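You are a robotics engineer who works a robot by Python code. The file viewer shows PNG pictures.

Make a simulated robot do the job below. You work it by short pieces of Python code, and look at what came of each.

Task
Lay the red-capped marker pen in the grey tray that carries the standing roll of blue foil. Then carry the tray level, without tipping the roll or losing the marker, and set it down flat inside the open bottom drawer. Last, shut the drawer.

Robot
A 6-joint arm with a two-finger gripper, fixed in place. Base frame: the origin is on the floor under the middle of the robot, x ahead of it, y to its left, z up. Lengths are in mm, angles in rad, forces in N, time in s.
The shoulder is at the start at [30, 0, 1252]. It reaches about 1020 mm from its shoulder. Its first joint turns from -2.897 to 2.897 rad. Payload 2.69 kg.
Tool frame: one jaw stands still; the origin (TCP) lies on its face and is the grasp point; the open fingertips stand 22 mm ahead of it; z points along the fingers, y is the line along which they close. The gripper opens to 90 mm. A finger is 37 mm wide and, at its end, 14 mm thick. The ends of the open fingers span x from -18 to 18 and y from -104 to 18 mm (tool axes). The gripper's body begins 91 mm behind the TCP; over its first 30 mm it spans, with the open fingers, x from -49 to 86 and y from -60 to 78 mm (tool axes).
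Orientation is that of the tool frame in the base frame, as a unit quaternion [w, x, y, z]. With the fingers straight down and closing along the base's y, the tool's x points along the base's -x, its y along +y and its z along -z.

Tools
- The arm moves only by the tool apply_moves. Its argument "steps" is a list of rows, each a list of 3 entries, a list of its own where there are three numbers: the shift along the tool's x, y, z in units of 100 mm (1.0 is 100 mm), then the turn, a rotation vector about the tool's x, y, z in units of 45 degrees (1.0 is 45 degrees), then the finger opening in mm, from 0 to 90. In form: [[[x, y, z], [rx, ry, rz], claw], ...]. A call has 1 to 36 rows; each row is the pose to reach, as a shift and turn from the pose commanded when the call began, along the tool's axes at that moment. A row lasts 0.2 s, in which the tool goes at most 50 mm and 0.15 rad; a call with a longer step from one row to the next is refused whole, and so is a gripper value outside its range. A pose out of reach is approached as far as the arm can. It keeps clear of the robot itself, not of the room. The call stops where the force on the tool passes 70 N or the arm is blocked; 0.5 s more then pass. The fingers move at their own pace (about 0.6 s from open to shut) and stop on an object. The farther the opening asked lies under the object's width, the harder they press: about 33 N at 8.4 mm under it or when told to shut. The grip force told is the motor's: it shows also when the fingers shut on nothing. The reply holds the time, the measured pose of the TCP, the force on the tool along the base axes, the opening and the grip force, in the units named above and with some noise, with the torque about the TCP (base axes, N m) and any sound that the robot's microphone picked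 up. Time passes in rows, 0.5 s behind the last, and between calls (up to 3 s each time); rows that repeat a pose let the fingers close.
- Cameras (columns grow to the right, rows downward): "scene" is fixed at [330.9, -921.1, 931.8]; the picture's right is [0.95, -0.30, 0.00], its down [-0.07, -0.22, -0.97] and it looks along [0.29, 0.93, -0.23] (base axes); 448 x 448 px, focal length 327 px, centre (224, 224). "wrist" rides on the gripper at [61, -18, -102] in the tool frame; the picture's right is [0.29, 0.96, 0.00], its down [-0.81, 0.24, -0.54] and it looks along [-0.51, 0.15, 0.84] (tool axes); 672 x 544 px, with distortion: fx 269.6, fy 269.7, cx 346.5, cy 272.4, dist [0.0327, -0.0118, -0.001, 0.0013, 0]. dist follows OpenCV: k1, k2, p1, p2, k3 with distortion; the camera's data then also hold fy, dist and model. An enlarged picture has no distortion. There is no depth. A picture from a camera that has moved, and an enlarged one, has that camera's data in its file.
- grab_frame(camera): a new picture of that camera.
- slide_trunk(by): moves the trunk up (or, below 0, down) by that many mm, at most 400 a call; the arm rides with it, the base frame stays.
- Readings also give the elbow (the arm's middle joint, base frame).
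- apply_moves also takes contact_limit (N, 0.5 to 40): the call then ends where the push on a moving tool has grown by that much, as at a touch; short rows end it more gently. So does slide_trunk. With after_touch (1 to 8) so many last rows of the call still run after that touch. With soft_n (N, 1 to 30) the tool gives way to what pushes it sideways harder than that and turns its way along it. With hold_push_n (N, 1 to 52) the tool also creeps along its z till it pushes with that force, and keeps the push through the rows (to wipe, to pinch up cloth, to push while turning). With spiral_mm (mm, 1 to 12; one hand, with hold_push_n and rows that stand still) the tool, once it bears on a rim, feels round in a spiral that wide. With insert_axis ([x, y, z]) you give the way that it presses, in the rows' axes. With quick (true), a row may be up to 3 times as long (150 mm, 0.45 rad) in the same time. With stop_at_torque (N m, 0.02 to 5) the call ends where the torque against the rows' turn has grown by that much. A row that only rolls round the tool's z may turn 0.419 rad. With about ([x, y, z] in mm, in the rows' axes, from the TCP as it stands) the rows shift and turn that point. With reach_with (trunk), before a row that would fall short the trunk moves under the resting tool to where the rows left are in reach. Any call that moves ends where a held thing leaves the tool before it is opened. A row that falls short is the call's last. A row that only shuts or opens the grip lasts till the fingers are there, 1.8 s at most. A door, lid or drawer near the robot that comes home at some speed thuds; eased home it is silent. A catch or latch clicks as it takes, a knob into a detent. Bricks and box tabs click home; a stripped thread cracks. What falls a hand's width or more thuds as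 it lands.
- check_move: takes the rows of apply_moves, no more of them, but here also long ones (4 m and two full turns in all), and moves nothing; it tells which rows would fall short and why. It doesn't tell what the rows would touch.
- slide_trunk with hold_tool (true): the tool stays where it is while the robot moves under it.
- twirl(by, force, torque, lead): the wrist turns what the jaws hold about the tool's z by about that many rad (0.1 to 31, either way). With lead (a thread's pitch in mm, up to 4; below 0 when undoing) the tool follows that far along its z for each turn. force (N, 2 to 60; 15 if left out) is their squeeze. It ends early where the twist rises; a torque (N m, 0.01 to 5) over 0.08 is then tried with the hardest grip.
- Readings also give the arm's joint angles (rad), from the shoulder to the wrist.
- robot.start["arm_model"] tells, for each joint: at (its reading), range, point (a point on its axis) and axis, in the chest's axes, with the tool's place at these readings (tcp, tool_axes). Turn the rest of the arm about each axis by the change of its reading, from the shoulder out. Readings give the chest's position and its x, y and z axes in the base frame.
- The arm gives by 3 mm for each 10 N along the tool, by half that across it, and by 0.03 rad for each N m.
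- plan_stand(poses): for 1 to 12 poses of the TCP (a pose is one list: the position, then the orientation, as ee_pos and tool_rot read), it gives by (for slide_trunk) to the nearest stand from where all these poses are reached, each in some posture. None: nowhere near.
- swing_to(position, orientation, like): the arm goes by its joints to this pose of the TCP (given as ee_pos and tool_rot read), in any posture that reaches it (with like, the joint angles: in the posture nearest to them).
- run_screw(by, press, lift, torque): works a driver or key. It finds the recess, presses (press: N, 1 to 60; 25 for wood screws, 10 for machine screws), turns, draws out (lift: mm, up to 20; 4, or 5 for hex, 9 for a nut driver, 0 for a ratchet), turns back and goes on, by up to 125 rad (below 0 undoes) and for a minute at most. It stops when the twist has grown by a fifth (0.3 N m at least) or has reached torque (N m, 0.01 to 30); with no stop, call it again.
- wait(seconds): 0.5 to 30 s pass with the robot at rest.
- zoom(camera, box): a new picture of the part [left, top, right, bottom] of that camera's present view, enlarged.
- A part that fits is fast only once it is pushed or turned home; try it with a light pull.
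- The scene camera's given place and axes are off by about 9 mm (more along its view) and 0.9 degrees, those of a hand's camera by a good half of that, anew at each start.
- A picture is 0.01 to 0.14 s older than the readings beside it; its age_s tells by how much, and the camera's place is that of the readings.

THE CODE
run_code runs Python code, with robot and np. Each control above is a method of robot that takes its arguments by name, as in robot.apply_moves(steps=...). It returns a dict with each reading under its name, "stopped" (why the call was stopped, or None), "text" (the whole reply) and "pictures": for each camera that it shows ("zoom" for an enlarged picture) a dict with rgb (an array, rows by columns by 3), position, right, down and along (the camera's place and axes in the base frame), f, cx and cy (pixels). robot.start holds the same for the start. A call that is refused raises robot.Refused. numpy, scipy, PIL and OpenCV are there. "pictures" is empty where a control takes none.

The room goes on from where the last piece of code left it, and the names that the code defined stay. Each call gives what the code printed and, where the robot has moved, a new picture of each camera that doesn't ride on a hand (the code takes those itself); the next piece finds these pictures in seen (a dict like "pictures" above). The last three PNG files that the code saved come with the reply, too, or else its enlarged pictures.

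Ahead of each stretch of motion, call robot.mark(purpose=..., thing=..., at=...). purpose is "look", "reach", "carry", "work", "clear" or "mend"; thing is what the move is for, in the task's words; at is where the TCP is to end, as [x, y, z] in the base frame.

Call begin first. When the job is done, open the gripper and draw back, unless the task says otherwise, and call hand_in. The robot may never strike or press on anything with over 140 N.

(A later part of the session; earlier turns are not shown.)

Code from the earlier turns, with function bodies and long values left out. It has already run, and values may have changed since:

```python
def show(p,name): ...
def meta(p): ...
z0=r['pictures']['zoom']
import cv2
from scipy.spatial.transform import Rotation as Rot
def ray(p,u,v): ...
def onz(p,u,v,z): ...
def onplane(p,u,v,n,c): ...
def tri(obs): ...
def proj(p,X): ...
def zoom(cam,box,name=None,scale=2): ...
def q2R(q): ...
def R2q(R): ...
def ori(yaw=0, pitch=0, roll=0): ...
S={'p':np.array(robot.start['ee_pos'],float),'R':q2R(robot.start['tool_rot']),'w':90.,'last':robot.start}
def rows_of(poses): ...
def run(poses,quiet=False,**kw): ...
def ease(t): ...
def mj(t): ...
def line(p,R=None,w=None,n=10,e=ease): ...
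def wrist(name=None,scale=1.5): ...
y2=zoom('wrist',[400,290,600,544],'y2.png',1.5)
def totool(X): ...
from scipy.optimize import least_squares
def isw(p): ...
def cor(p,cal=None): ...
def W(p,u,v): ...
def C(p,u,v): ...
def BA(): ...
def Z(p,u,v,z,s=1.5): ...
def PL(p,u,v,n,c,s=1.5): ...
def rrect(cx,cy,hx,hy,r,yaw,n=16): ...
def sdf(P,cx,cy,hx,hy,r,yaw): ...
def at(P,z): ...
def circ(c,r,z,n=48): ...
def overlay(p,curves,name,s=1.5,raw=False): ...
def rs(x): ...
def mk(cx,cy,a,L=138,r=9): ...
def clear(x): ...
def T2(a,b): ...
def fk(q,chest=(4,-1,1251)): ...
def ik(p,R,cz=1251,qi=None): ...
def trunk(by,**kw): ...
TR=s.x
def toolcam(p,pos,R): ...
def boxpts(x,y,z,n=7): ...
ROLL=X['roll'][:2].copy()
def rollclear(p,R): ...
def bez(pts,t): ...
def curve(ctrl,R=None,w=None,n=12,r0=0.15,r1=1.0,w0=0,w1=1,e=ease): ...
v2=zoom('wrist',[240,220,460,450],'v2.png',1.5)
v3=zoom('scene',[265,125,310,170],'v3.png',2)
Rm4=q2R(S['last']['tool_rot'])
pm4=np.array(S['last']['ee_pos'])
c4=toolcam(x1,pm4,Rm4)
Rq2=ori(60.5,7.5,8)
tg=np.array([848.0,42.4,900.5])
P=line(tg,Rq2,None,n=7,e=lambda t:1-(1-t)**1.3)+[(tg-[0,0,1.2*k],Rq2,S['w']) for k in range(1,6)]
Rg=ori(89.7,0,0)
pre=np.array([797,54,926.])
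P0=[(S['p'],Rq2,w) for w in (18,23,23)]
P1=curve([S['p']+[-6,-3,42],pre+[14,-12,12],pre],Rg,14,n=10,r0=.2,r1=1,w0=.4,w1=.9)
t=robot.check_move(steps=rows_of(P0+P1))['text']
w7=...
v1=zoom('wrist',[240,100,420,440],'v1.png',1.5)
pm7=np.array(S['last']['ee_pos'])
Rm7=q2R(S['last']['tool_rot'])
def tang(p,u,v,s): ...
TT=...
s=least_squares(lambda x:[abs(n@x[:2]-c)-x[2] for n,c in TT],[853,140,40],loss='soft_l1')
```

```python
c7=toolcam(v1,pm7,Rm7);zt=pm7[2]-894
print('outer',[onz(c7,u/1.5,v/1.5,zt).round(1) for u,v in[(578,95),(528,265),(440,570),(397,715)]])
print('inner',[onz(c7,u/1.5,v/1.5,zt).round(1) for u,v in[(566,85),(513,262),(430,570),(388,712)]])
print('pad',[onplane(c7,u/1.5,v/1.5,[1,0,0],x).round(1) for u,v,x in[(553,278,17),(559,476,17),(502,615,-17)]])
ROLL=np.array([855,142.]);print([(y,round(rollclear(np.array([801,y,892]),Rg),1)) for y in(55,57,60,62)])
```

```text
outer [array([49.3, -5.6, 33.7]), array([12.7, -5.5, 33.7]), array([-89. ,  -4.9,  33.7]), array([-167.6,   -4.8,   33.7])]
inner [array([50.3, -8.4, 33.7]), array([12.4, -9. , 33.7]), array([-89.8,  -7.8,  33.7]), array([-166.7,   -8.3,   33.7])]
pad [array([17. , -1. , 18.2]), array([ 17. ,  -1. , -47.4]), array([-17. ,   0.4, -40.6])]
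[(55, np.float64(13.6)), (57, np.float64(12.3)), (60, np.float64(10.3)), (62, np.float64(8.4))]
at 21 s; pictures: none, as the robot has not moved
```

```python
Rg=ori(89.75,0,0)
tg=np.array([799.6,58,894.5])
P=line(tg,Rg,14,n=6,e=lambda t:1-(1-t)**1.3)+[(tg-[0,0,1.0*k],Rg,14) for k in range(1,9)]
r=run(P,contact_limit=2.5)
v1=zoom('wrist',[240,100,420,440],'v1.png',1.5)
x1=zoom('scene',[240,105,310,175],'x1.png',2)
```

```text
t: 24.3
ee_pos: [798.9, 60.0, 892.4]
tool_rot: [0.0, -0.706, 0.709, 0.0]
contact_force: [0.7, 0.3, 1.4]
ft_torque: [0.0, 0.02, -0.03]
width: 13.8
gripper_force: 0.1
joint angles: [-0.077, 1.265, 0.0, 0.641, 0.0, 1.229, -1.489]
elbow: [426.0, 32.1, 1219.8]
joints allow a turn about the tool's z of: [4.363, -1.396]
trunk travel left (down, up): [-205.0, 335.0]
chest position: [4.6, 0.0, 1134.5]
chest axes: [[1.0, 0.0, -0.0044], [0.0, 1.0, -0.0003], [0.0044, 0.0003, 1.0]]
stopped in row 13: the force on the tool changed by as much as was asked; the commanded pose now lies on the row's line, as far along as the tool got 
stopped: stopped in row 13: the force on the tool changed by as much as was asked; the commanded pose now lies on the row's line, as far along as the tool got cmd [798.9  60.  892.4] rot err deg [0. 0. 0.]
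at 24 s; pictures: scene, v1.png, x1.png
```

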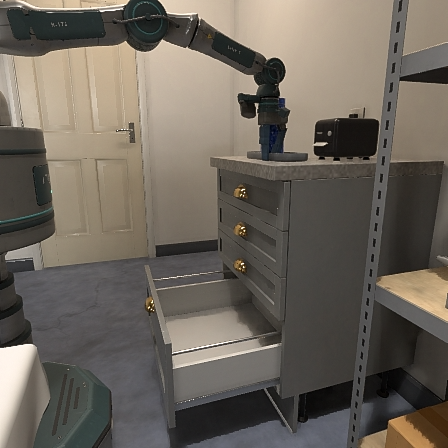

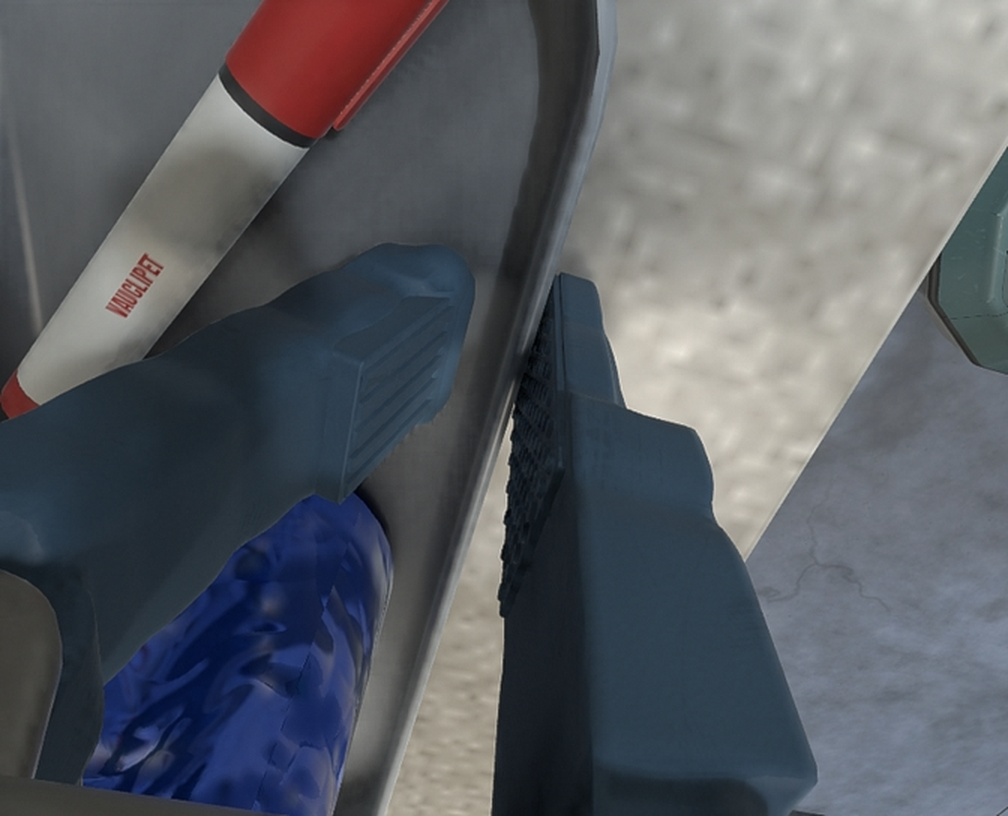

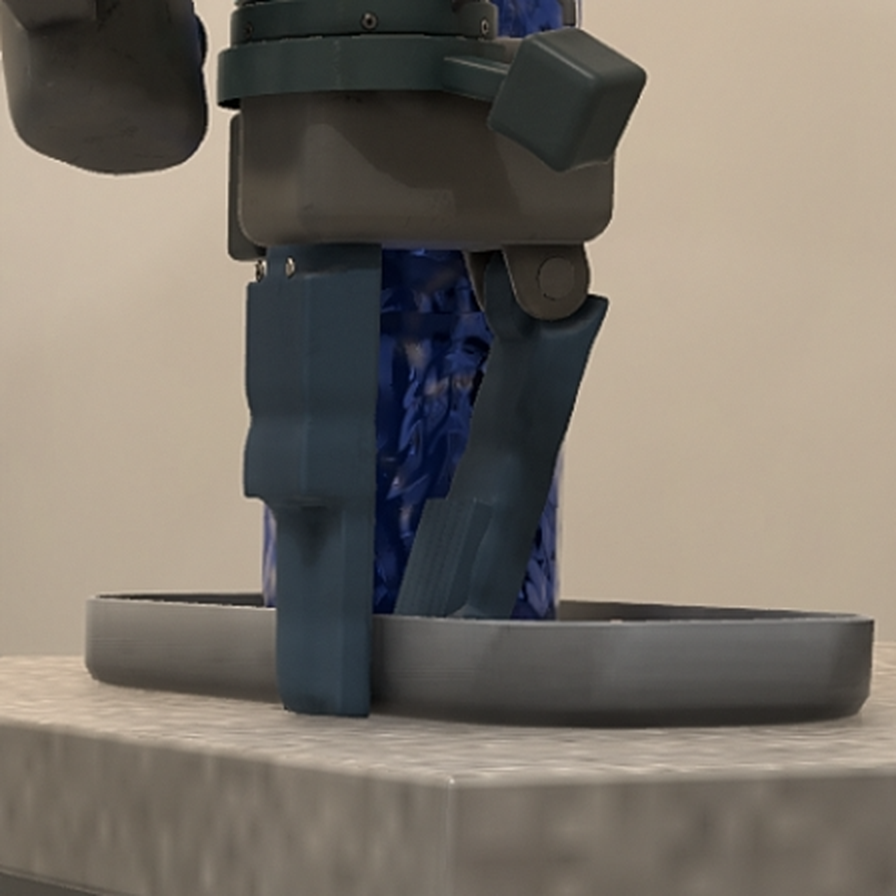

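```python
c=toolcam(v1,S['last']['ee_pos'],q2R(S['last']['tool_rot']))
print('outer',[onz(c,u/1.5,v/1.5,-2).round(1) for u,v in[(603,110),(555,270),(480,510),(388,810)]])
S['R']=Rg;S['p']=np.array([799.3,59,891.5])
p=S['p']+[1.8,0,0]
r=run([(p,Rg,7),(p,Rg,0),(p,Rg,0),(p,Rg,0)])
g0=wrist('g0.png');v1=zoom('wrist',[260,160,400,320],'v1.png',1.5)
x1=zoom('scene',[240,105,310,175],'x1.png',2)
sA=zoom('scene',[225,75,325,175],None)
```

```text
outer [array([53.2, -4.2, -2. ]), array([26.8, -3.7, -2. ]), array([-29.8,  -3.3,  -2. ]), array([-161.6,   -1.8,   -2. ])]
t: 25.4
ee_pos: [799.9, 58.6, 892.0]
tool_rot: [-0.002, -0.706, 0.708, 0.002]
contact_force: [-1.0, 1.3, 1.1]
mean force: [-1.35, 0.92, 1.38]
ft_torque: [-0.01, 0.23, 0.0]
width: 2.8
gripper_force: 29.8
joint angles: [-0.077, 1.285, 0.0, 0.602, 0.0, 1.257, -1.491]
elbow: [428.4, 30.2, 1213.1]
joints allow a turn about the tool's z of: [4.363, -1.396]
trunk travel left (down, up): [-205.0, 335.0]
chest position: [4.4, 0.1, 1134.5]
chest axes: [[1.0, 0.0001, -0.0042], [-0.0001, 1.0, -0.0005], [0.0042, 0.0005, 1.0]] 
stopped: None cmd [801.1  59.  891.5] rot err deg [0.   0.32 0.09]
at 25 s; pictures: scene, g0.png, v1.png, x1.png
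```

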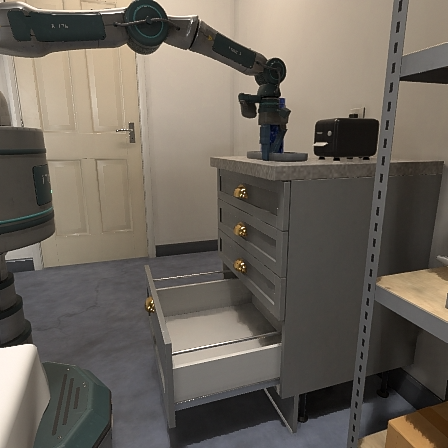

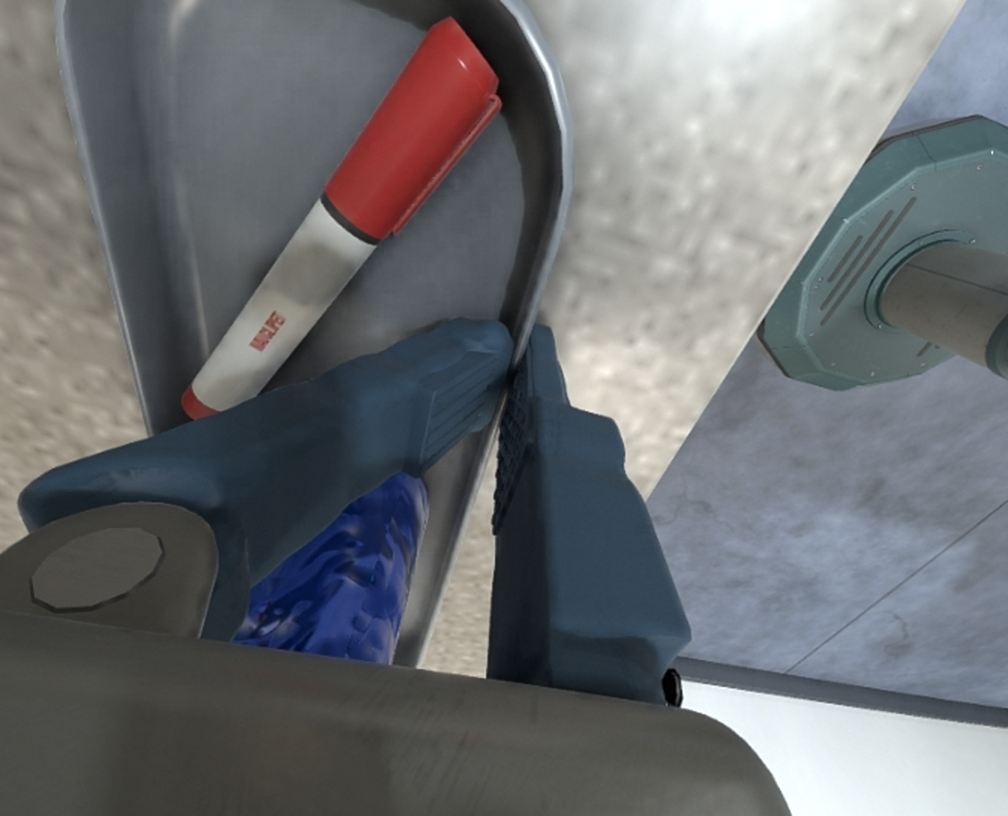

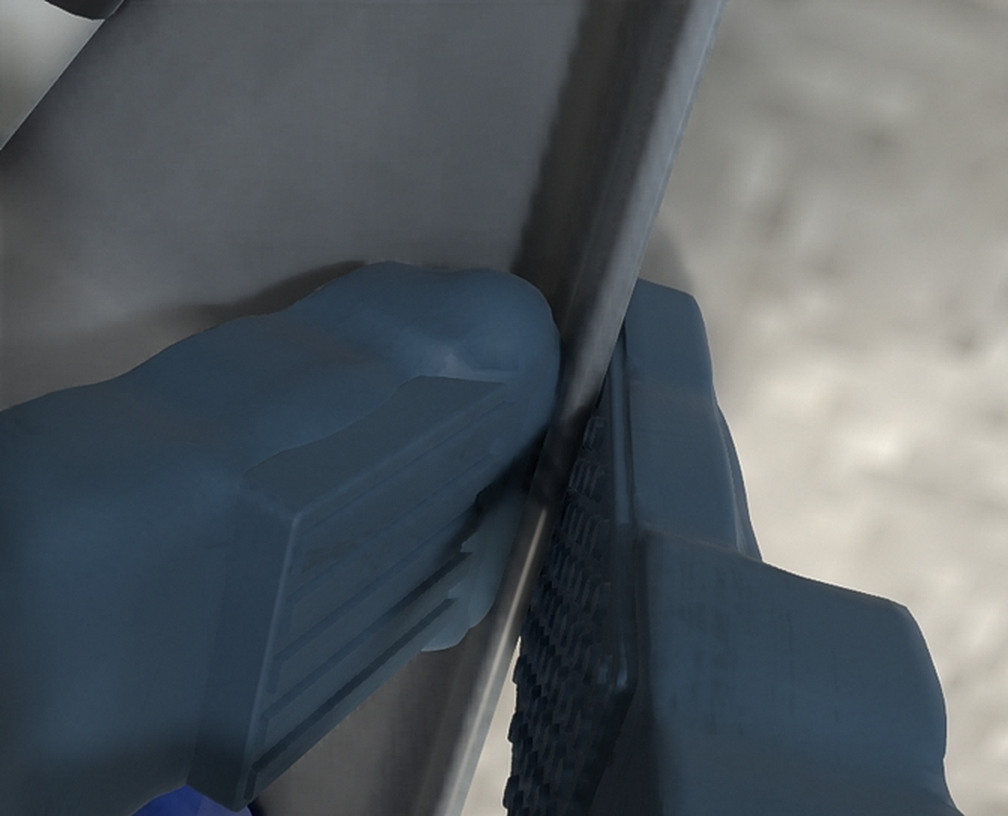

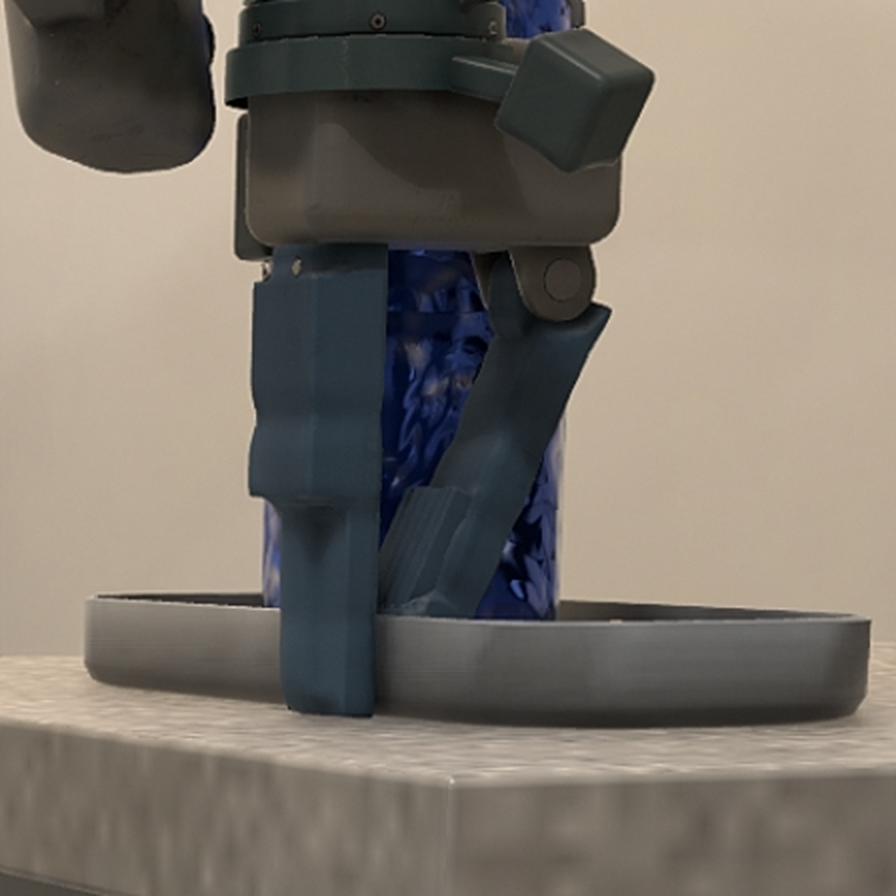

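```python
robot.mark(purpose='carry',thing='grey tray',at=[578,80,205])
P=line(S['p']+[0,0,7],None,0,n=5)
r=run(P+[P[-1]]*2)
g1=wrist('g1.png');v1b=zoom('wrist',[260,160,400,320],'v1.png',1.5)
x1b=zoom('scene',[240,105,310,175],'x1.png',2)
```

```text
t: 26.9
ee_pos: [800.1, 59.6, 894.3]
tool_rot: [-0.008, -0.705, 0.709, 0.0]
contact_force: [-0.5, -0.5, -6.8]
mean force: [-0.25, -0.2, -7.86]
ft_torque: [-0.33, 0.3, 0.03]
width: 2.8
gripper_force: 30.1
joint angles: [-0.079, 1.283, 0.0, 0.593, -0.009, 1.271, -1.485]
elbow: [428.6, 29.4, 1214.9]
joints allow a turn about the tool's z of: [4.363, -1.396]
trunk travel left (down, up): [-205.0, 335.0]
chest position: [5.9, 0.9, 1136.1]
chest axes: [[1.0, -0.0001, -0.0054], [0.0001, 1.0, -0.0004], [0.0054, 0.0004, 1.0]] 
stopped: None cmd [801.1  59.  898.5] rot err deg [-0.65  0.65 -0.07]
at 27 s; pictures: scene, g1.png, v1.png, x1.png
```

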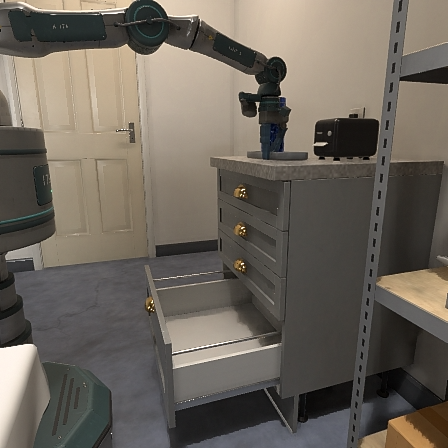

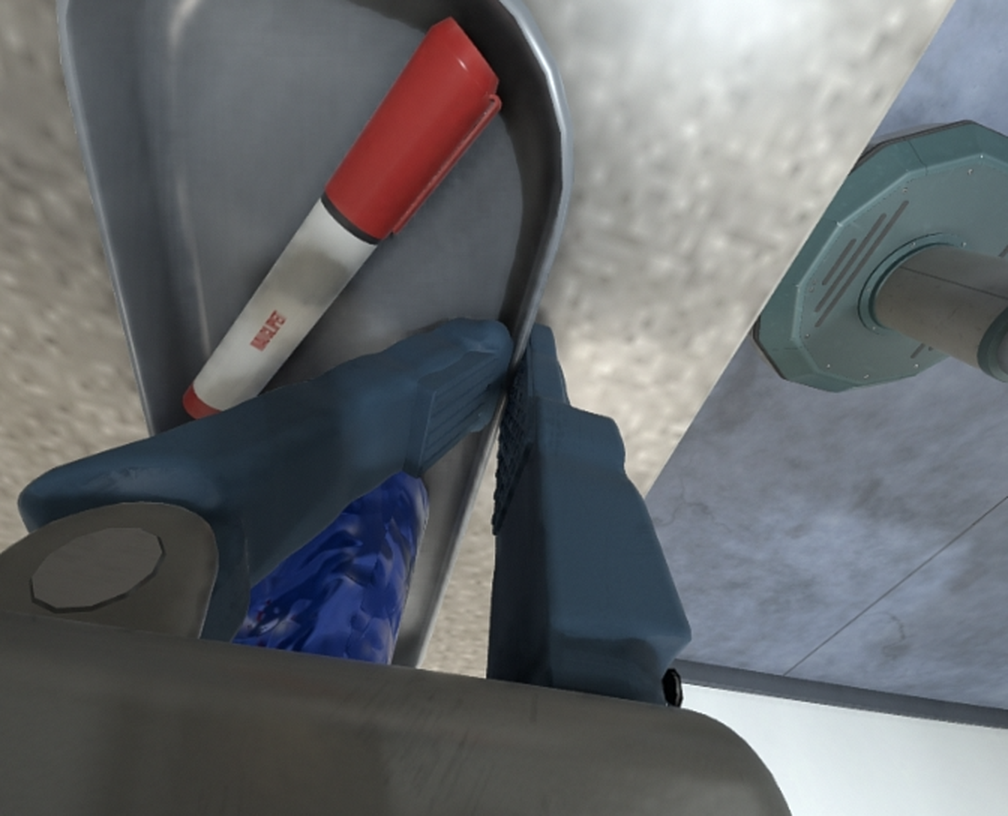

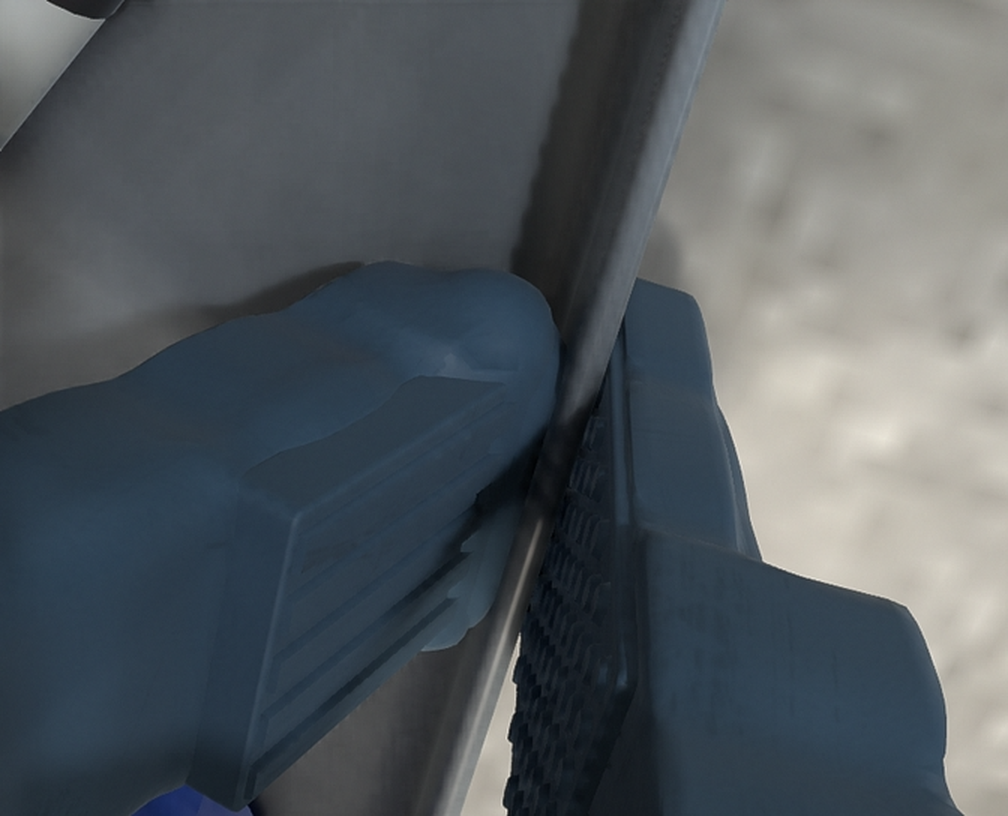

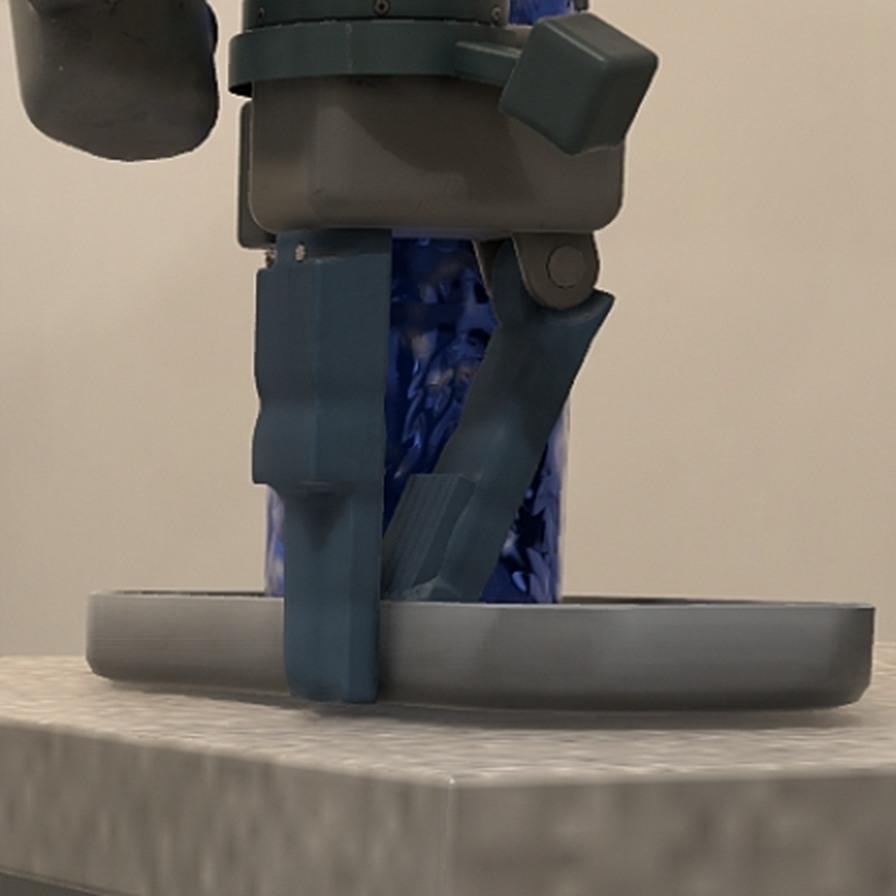

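```python
def tilt(ax,ay): return Rot.from_rotvec(np.radians([ax,ay,0]))*Rg
P=line(S['p']+[0,0,5],tilt(2.0,-2.0),0,n=7)
r=run(P+[P[-1]]*2)
g2=wrist('g2.png');v1c=zoom('wrist',[260,160,400,320],'v1.png',1.5)
x1c=zoom('scene',[240,105,310,175],'x1.png',2)
```

```text
t: 29.3
ee_pos: [800.2, 59.6, 904.2]
tool_rot: [0.025, -0.706, 0.708, -0.001]
contact_force: [-0.5, -0.1, -7.3]
mean force: [0.09, -0.11, -7.77]
ft_torque: [-0.3, 0.54, 0.04]
width: 3.5
gripper_force: 30.5
joint angles: [-0.066, 1.206, 0.0, 0.733, 0.037, 1.159, -1.517]
elbow: [422.8, 26.7, 1245.3]
joints allow a turn about the tool's z of: [4.538, -1.396]
trunk travel left (down, up): [-205.0, 335.0]
chest position: [5.8, 0.8, 1136.1]
chest axes: [[1.0, 0.0, -0.0054], [0.0, 1.0, -0.0004], [0.0054, 0.0004, 1.0]] 
stopped: None cmd [801.1  59.  903.5] rot err deg [-0.06 -0.11  0.08]
at 29 s; pictures: scene, g2.png, v1.png, x1.png
```

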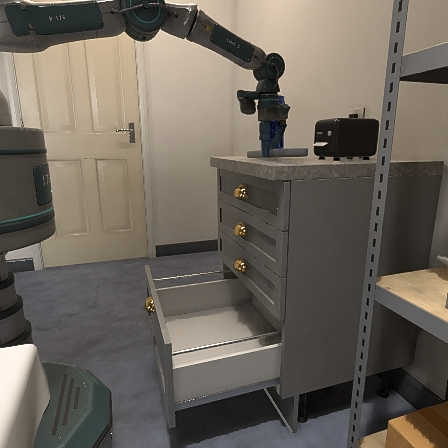

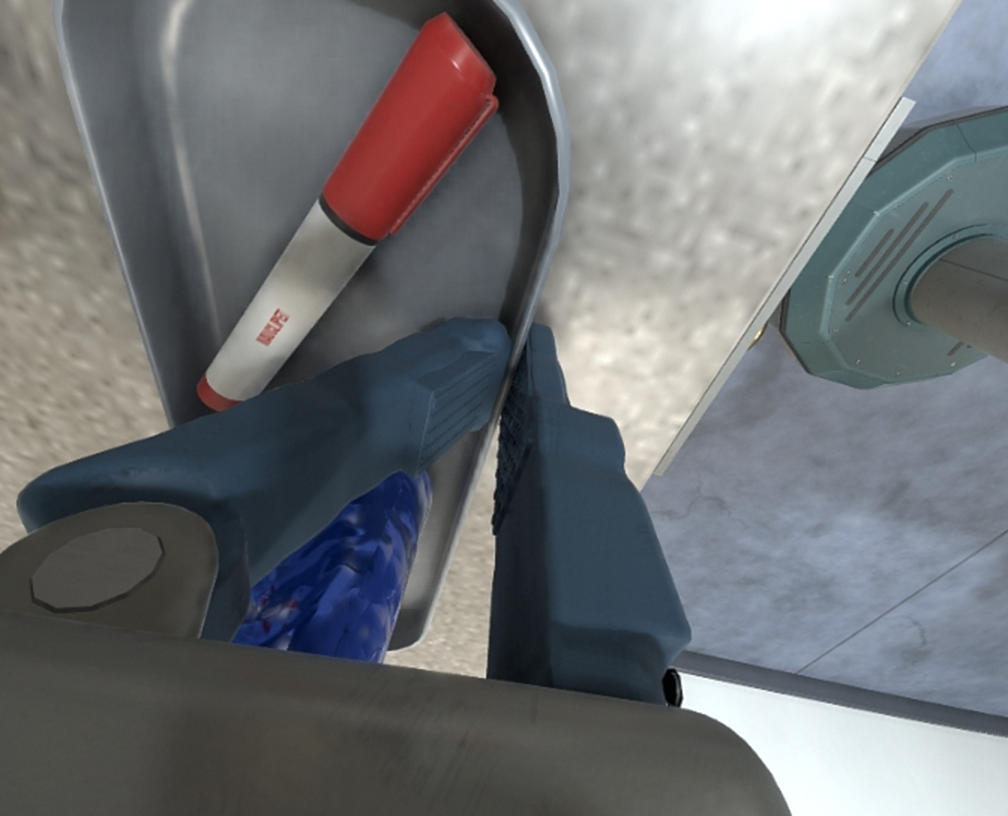

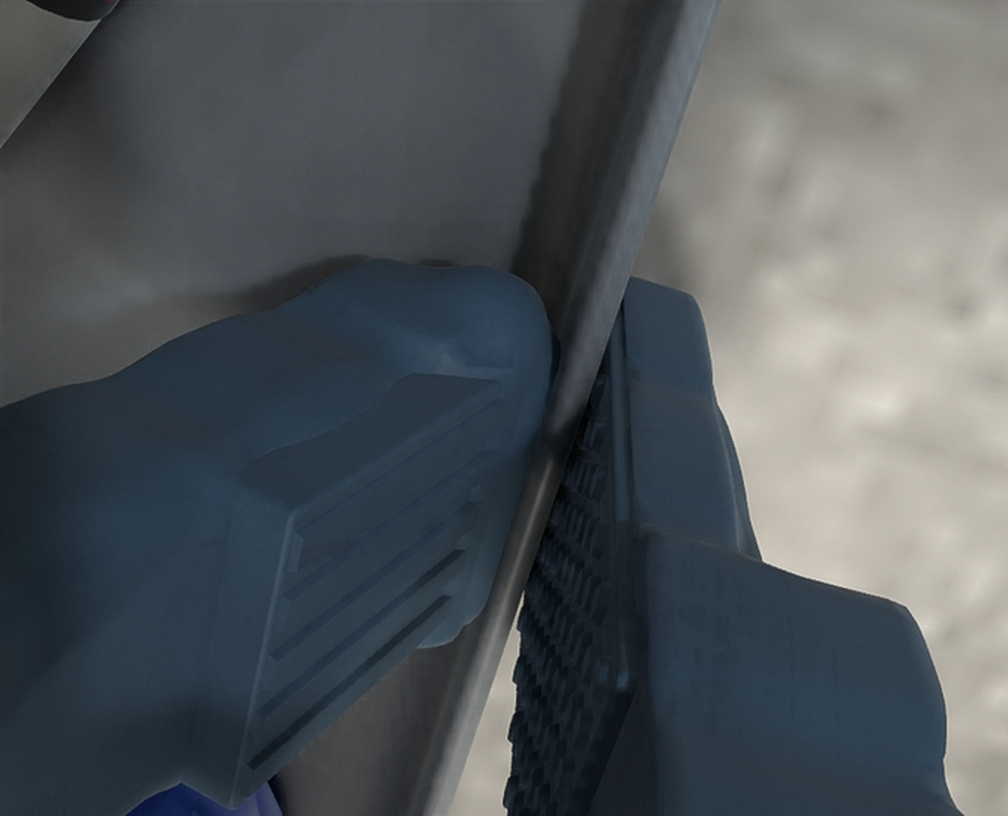

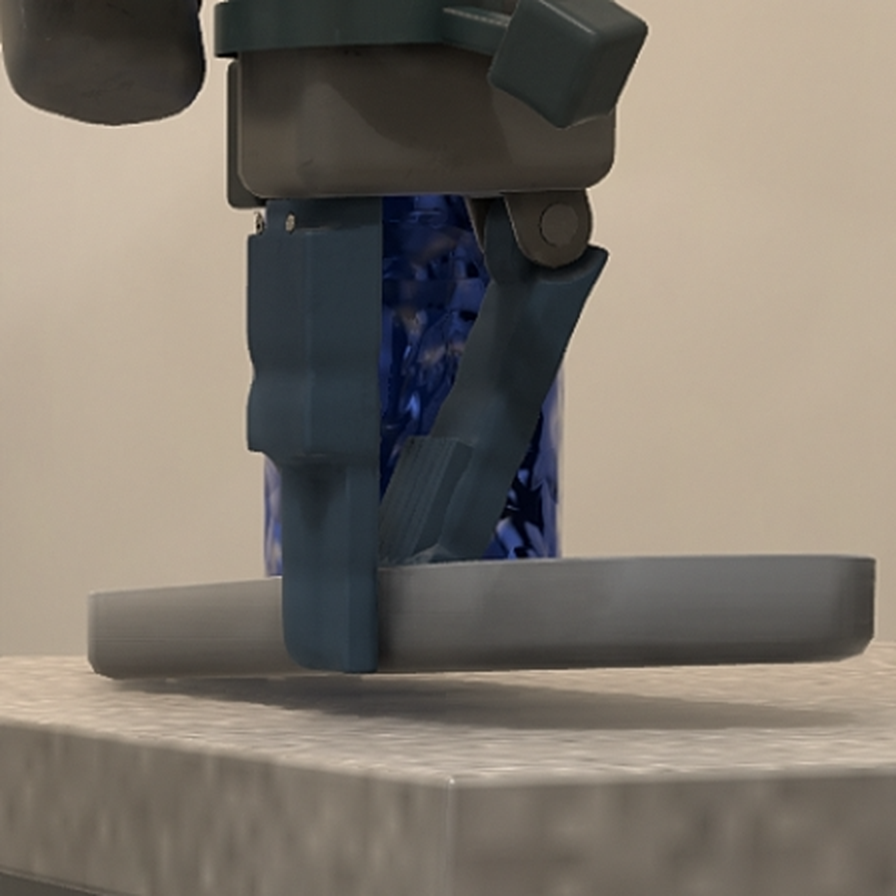

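```python
r=robot.grab_frame(camera='wrist');print(r['text'])
robot.mark(purpose='mend',thing='grey tray',at=[801,59,893])
def brief(r): print(r['t'],r['ee_pos'],'F',r.get('mean force',r['contact_force']),'T',r['ft_torque'],'w',r['width'],r['gripper_force'],'tilt',np.degrees((q2R(r['tool_rot'])*Rg.inv()).as_rotvec()).round(2),r['stopped'])
for z,a,b in[(900.5,1.0,-1.2),(897.5,0.3,-0.6),(894.5,0,-0.2)]:
    P=line([801.1,59,z],tilt(a,b),0,n=3)
    r=run(P,quiet=True);brief(r)
g3=wrist('g3.png');v1d=zoom('wrist',[260,160,400,320],'v1.png',1.5)
x1d=zoom('scene',[240,105,310,175],'x1.png',2)
```

```text
taken
30.5 [801.4, 59.1, 901.6] F [-0.5, 0.3, -3.7] T [0.39, 0.5, 0.1] w 3.5 30.6 tilt [ 2.35 -1.54  0.09] None
31.3 [800.2, 59.6, 899.8] F [-0.3, -0.3, -3.8] T [0.47, 0.49, -0.04] w 3.3 30.8 tilt [ 2.02 -0.73 -0.07] None
32.0 [800.2, 57.9, 895.8] F [-0.5, -0.3, -3.8] T [0.48, 0.42, -0.06] w 3.3 29.7 tilt [ 1.54 -0.57 -0.07] None
at 32 s; pictures: scene, g3.png, v1.png, x1.png
```

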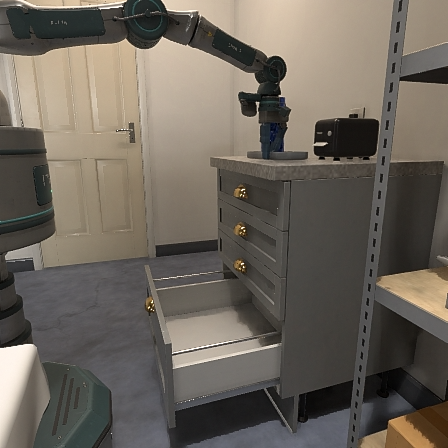

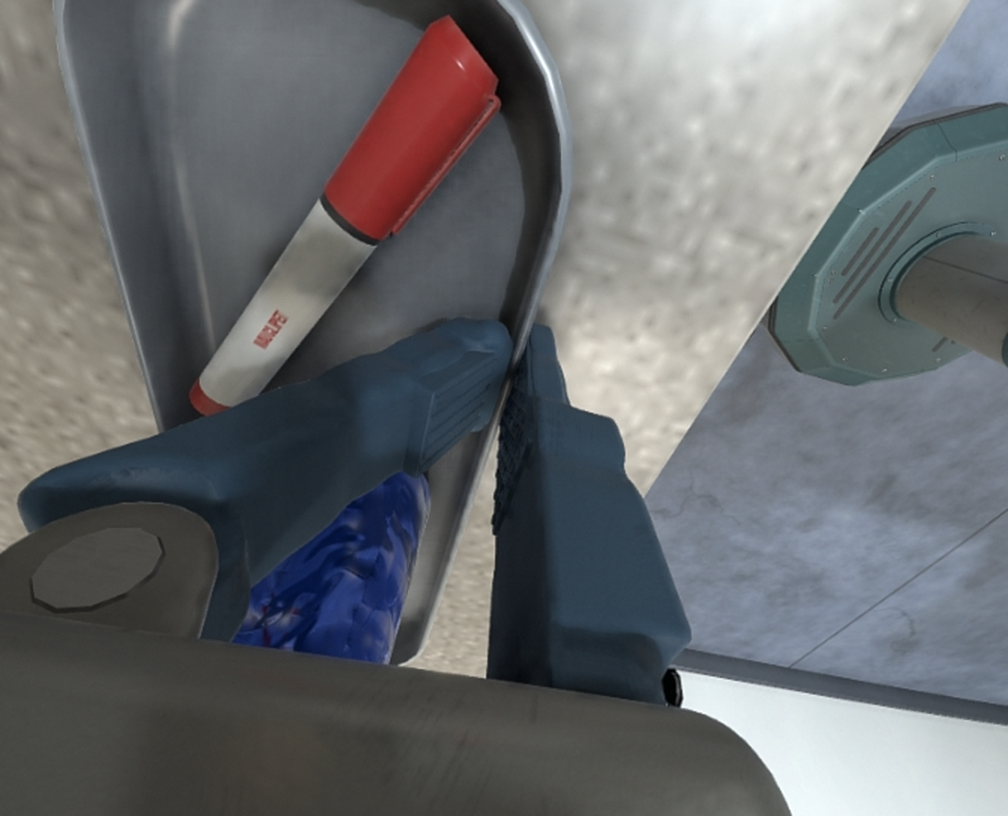

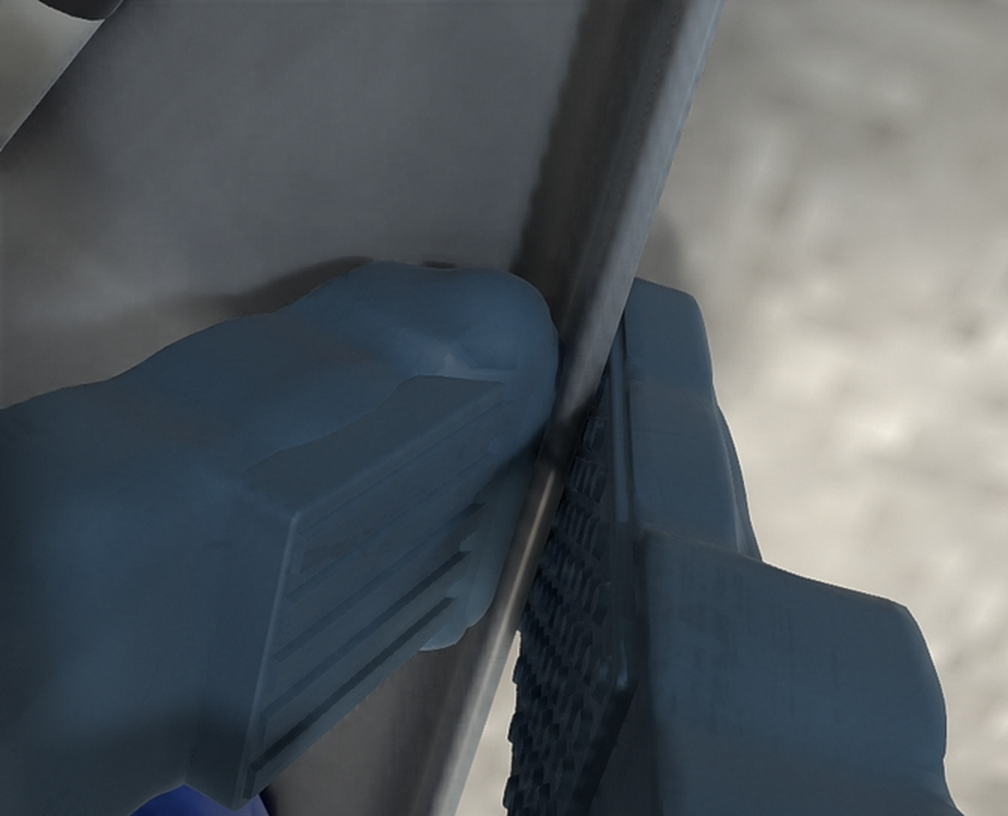

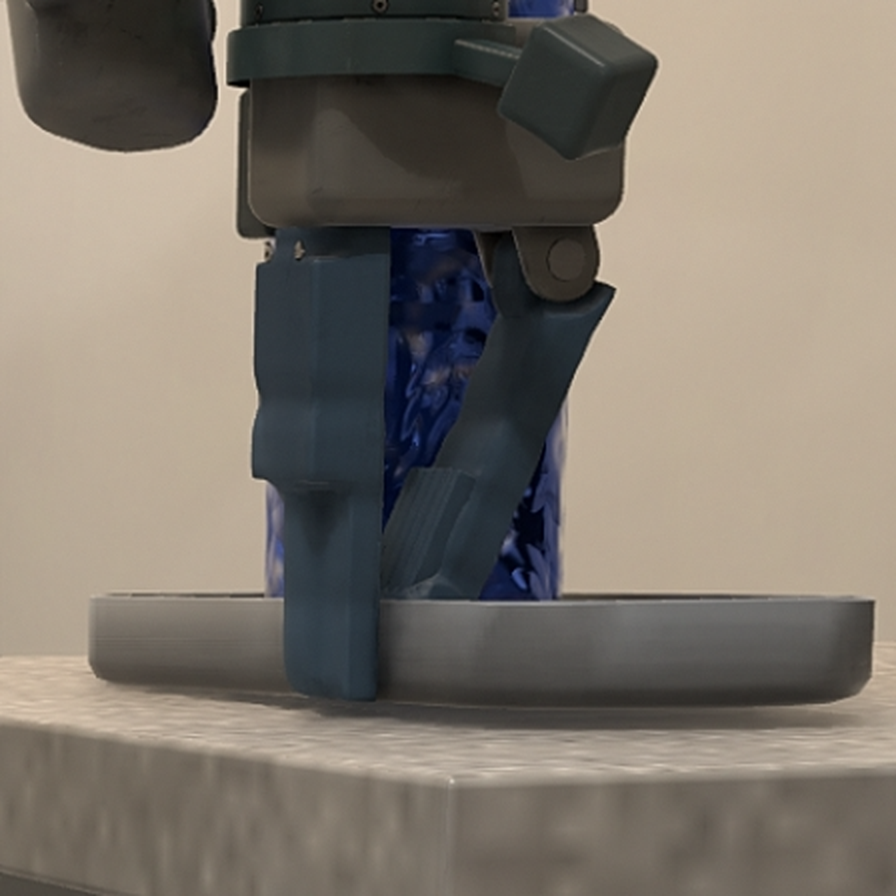

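```python
cg=toolcam(g0,[799.9,58.6,892.0],q2R([-0.002,-0.706,0.708,0.002]))
def gray(p): return cv2.GaussianBlur(cv2.cvtColor(np.asarray(p['rgb']).astype(np.uint8),cv2.COLOR_RGB2GRAY).astype(np.float32),(0,0),0.8)
from scipy.ndimage import map_coordinates
def edge(G,uv,n,rng=5):
    t=np.arange(-rng,rng+.01,.25);v=map_coordinates(G,[uv[1]+t*n[1],uv[0]+t*n[0]],order=1);g=np.gradient(v);k=np.argmax(g)
    lo,hi=max(0,k-4),min(len(t),k+5);w=np.maximum(g[lo:hi]-g[k]*.5,0);return uv+n*(t[lo:hi]@w/w.sum())
pts={'g0':[(55,30),(72,130),(100,250),(125,350),(146,425),(545,32),(568,100),(574,170),(560,250),(545,295),(480,485),(450,570),(430,635)],
     'g2':[(54,30),(78,130),(113,250),(145,350),(168,420),(540,32),(564,100),(569,170),(556,250),(543,295),(481,485),(453,570),(436,625)],
     'g3':[(56,30),(76,130),(107,250),(135,350),(157,425),(543,32),(567,100),(573,170),(559,250),(545,295),(481,485),(452,570),(433,630)]}
E={}
for k,p in(('g0',g0),('g2',g2),('g3',g3)):
    G=gray(p);E[k]=np.array([edge(G,np.array(uv)/1.5,np.array([-1.,0]) if i<5 else np.array([1.,0]),4) for i,uv in enumerate(pts[k])])
    P_=np.array([onz(cg,*e,-2.5) for e in E[k]]);print(k,P_[:,:2].round(1).tolist())
# marker features
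f0=np.array([(449,17),(500,100),(320,199),(375,243),(267,331),(396,233),(181,402)])/1.5
F3=np.array([onz(cg,*f,z) for f,z in zip(f0,(8,6,8,8,1,6,8))])
a=cv2.cvtColor(np.asarray(g0['rgb']).astype(np.uint8),cv2.COLOR_RGB2GRAY)
P0_=np.array([onz(cg,*e,-2.5) for e in E['g0']]);bk=np.polyfit(P0_[1:5,0],P0_[1:5,1],1);fr=np.polyfit(P0_[8:,0],P0_[8:,1],1)
for k,p in(('g2',g2),('g3',g3)):
    b=cv2.cvtColor(np.asarray(p['rgb']).astype(np.uint8),cv2.COLOR_RGB2GRAY)
    f1=cv2.calcOpticalFlowPyrLK(a,b,f0.astype(np.float32),None,winSize=(17,17),maxLevel=2)[0]
    def res(x):
        R=Rot.from_rotvec(np.radians(x[3:]));o=list((proj(cg,R.apply(F3)+x[:3])-f1).ravel())
        for i,e in enumerate(E[k]):
            if i in(0,5,6,7):continue
            oo,d=ray(cg,*e);oo=R.inv().apply(oo-x[:3]);d=R.inv().apply(d);Q=oo+d*(-2.5-oo[2])/d[2]
            o.append(2*(Q[1]-np.polyval(bk if i<5 else fr,Q[0])))
        return o
    s=least_squares(res,np.zeros(6),loss='soft_l1');print(k,s.x.round(2),np.abs(s.fun).max().round(2))
```

```text
g0 [[55.3, -111.6], [37.9, -112.2], [12.3, -111.2], [-15.5, -109.8], [-43.1, -111.1], [82.7, -17.3], [73.7, -10.8], [62.7, -4.0], [45.9, -0.1], [34.1, 0.0], [-38.8, -3.9], [-89.4, -3.9], [-141.8, -4.4]]
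g2 [[55.5, -110.9], [38.2, -111.1], [13.6, -107.0], [-13.9, -104.5], [-39.0, -104.0], [82.6, -17.9], [74.0, -9.7], [62.6, -4.1], [44.9, -3.8], [33.4, -2.4], [-38.7, -3.5], [-88.7, -1.5], [-131.6, -0.5]]
g3 [[56.0, -109.2], [38.0, -111.6], [12.5, -110.4], [-14.8, -107.3], [-42.1, -107.5], [82.7, -17.4], [74.2, -9.1], [62.9, -3.3], [45.9, -0.4], [33.5, -2.2], [-38.5, -2.7], [-89.5, -4.3], [-137.2, -4.4]]
g2 [ 0.28 -0.72 -0.41 -3.4   2.04 -1.04] 10.32
g3 [-0.21 -0.05  1.41 -0.3   1.95 -0.31] 2.94
at 32 s; pictures: none, as the robot has not moved
```

```python
from scipy.optimize import linprog
# tray frame: X inward from outer wall face, Y toward the roll, Z up from tray bottom
def cone(n,mu,k=16):
    n=np.array(n,float);n/=np.linalg.norm(n);a=np.cross(n,[0,1,0.01]);a/=np.linalg.norm(a);b=np.cross(n,a)
    return [n+mu*(np.cos(t)*a+np.sin(t)*b) for t in np.arange(k)*2*np.pi/k]
def LF(fix,mov,piv,ax,load,mu,tau=30*85,base=np.zeros(6),sgn=1):
    cols=[]
    for P_,n in fix:
        for f in cone(n,mu): cols.append(np.r_[f,np.cross(P_,f),0])
    for P_,n in mov:
        for f in cone(n,mu): cols.append(np.r_[f,np.cross(P_,f),np.cross(np.array(P_)-piv,f)@ax])
    A=np.c_[np.array(cols).T,np.r_[load,0]];b=np.r_[-base,tau]
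    s=linprog(np.r_[np.zeros(len(cols)),-sgn],A_eq=A,b_eq=b,bounds=(0,None));return round(s.x[-1],2) if s.success else 0
def grav(c,lat=56.5,tx=0,ty=0,W=10.8):
    g=Rot.from_rotvec(np.radians([-tx,-ty,0])).apply([0,0,-W]);return np.r_[g,np.cross([lat,c,88],g)]
def pinch(p,dl,ch,floor=False):
    s,c=np.sin(np.radians(p)),np.cos(np.radians(p))
    T=lambda x,y,z: np.array([-y,-x*c+z*s,-dl+(18.5-x)*s+(22-z)*c])
    fx=[T(x,0,z) for x in np.linspace(-18,18,37) for z in np.linspace(-20,21.5,43)];fx=np.array([f for f in fx if ch<=f[2]<=24.5])
    from scipy.spatial import ConvexHull
    fx=fx[ConvexHull(fx[:,1:]).vertices]
    mv=[m for m in (T(x,-3,1.5) for x in np.linspace(-15,15,61)) if m[2]<=24.5]
    mov=[(mv[0],[-1,0,0]),(mv[-1],[-1,0,0])]+([(T(15,-11,9.5),[0,0,-1])] if floor else [])
    return [(f,[1,0,0]) for f in fx],mov,T(0,-52,-83),np.array([0,c,s])
def Sg(th,ch,zb=18):
    s,c=np.sin(np.radians(th)),np.cos(np.radians(th))
    T=lambda x,y,z: np.array([-y*c+(z-zb)*s,-x,ch-y*s-(z-zb)*c])
    return [(T(x,0,zb),[c,0,s]) for x in(-18,18)],[([3,x,h],[-1,0,0]) for x in(-15,15) for h in(13,24.3)],T(0,-52,-83),np.array([0,1,0])
for ch in(0,3):
  for mu in(0.35,0.45,0.6,0.8):
    g=pinch(0,0,ch)
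    print('ch',ch,'mu',mu,'calib fwd',LF(*g,np.array([0,0,0,-1000,0,0]),mu,base=np.array([0,0,-7.8,0,520,0])),'rev',LF(*g,np.array([0,0,0,1000,0,0]),mu,base=np.array([0,0,-3.8,0,480,0])),
     '| first',LF(*g,grav(81),mu),'p15',LF(*pinch(15,5,ch),grav(46),mu),'p22',LF(*pinch(22,7,ch),grav(44),mu),LF(*pinch(22,7,ch,True),grav(44),mu),'p32',LF(*pinch(32,7,ch),grav(43),mu),LF(*pinch(32,7,ch,True),grav(43),mu),
     '| S22',LF(*Sg(22,ch,18-ch),grav(62),mu),'S26',LF(*Sg(26,ch,18-ch),grav(55),mu),'S30',LF(*Sg(30,ch,18-ch),grav(47),mu),'S30 tilt',LF(*Sg(30,ch,18-ch),grav(47,tx=3,ty=-3),mu))
print([onplane(c4,u/2,v/2,[1,0,0],28).round(1) for u,v in[(586,350),(584,368),(570,378),(520,385),(345,408),(578,235)]])
print([onplane(c4,u/2,v/2,[1,0,0],18).round(1) for u,v in[(607,410),(590,445),(575,540),(560,600),(548,660),(543,692),(505,708),(484,688),(506,567)]])
c5=toolcam(v3,pm4,Rm4);print([onplane(c5,u/2,v/2,[1,0,0],5).round(1) for u,v in[(527,65),(497,268),(483,295),(475,325),(482,358),(520,376),(550,372),(575,355),(610,348),(622,290),(650,150),(672,0),(345,0),(376,340)]])
```

```text
ch 0 mu 0.35 calib fwd 0.37 rev 0.39 | first 0.43 p15 0.75 p22 0.76 0.95 p32 0.65 0.81 | S22 0 S26 0 S30 0 S30 tilt 0
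ch 0 mu 0.45 calib fwd 0.48 rev 0.5 | first 0.55 p15 0.88 p22 0.88 1.02 p32 0.78 1.03 | S22 0.64 S26 0.79 S30 1.03 S30 tilt 1.21
ch 0 mu 0.6 calib fwd 0.64 rev 0.67 | first 0.73 p15 0.98 p22 1.0 1.13 p32 0.91 1.2 | S22 1.13 S26 1.15 S30 1.19 S30 tilt 1.32
ch 0 mu 0.8 calib fwd 0.87 rev 0.91 | first 0.96 p15 1.1 p22 1.1 1.34 p32 1.02 1.56 | S22 1.16 S26 1.2 S30 1.26 S30 tilt 1.39
ch 3 mu 0.35 calib fwd 0.26 rev 0.37 | first 0.42 p15 0.74 p22 0.75 0.95 p32 0.63 0.8 | S22 0 S26 0 S30 0 S30 tilt 0.45
ch 3 mu 0.45 calib fwd 0.4 rev 0.48 | first 0.54 p15 0.85 p22 0.85 1.02 p32 0.74 1.03 | S22 0.7 S26 0.8 S30 0.96 S30 tilt 1.07
ch 3 mu 0.6 calib fwd 0.58 rev 0.65 | first 0.71 p15 0.93 p22 0.93 1.13 p32 0.85 1.2 | S22 1.0 S26 1.01 S30 1.04 S30 tilt 1.14
ch 3 mu 0.8 calib fwd 0.81 rev 0.87 | first 0.88 p15 1.05 p22 1.04 1.34 p32 0.94 1.56 | S22 1.01 S26 1.05 S30 1.09 S30 tilt 1.2
[array([ 28. , -57.5, -98.7]), array([ 28. , -56.5, -93.3]), array([ 28. , -51.8, -90.9]), array([ 28. , -35.6, -91.3]), array([ 28. ,  21.6, -93.2]), array([  28. ,  -57.9, -134. ])]
[array([ 18. , -63.1, -78.4]), array([ 18. , -56.7, -68.2]), array([ 18. , -49.4, -38.4]), array([ 18. , -42.8, -19.5]), array([ 18. , -37.1,  -0.1]), array([ 18. , -34.5,  10.5]), array([ 18. , -21.3,  14.1]), array([ 18. , -14.8,   6.3]), array([ 18. , -25.9, -33. ])]
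[array([  5. , -25.9, -31.6]), array([  5. , -18.5,  -1.6]), array([  5. , -16. ,   2.2]), array([  5. , -14.3,   6.7]), array([  5. , -14.9,  11.9]), array([  5. , -20.5,  15.5]), array([  5. , -25.2,  15.6]), array([  5. , -29.2,  13.5]), array([  5. , -34.7,  13.2]), array([  5. , -37.3,   4.5]), array([  5. , -43.3, -16.1]), array([  5. , -48.5, -38. ]), array([  5. ,   0.6, -45.5]), array([5. , 1.1, 6.8])]
at 32 s; pictures: none, as the robot has not moved
```

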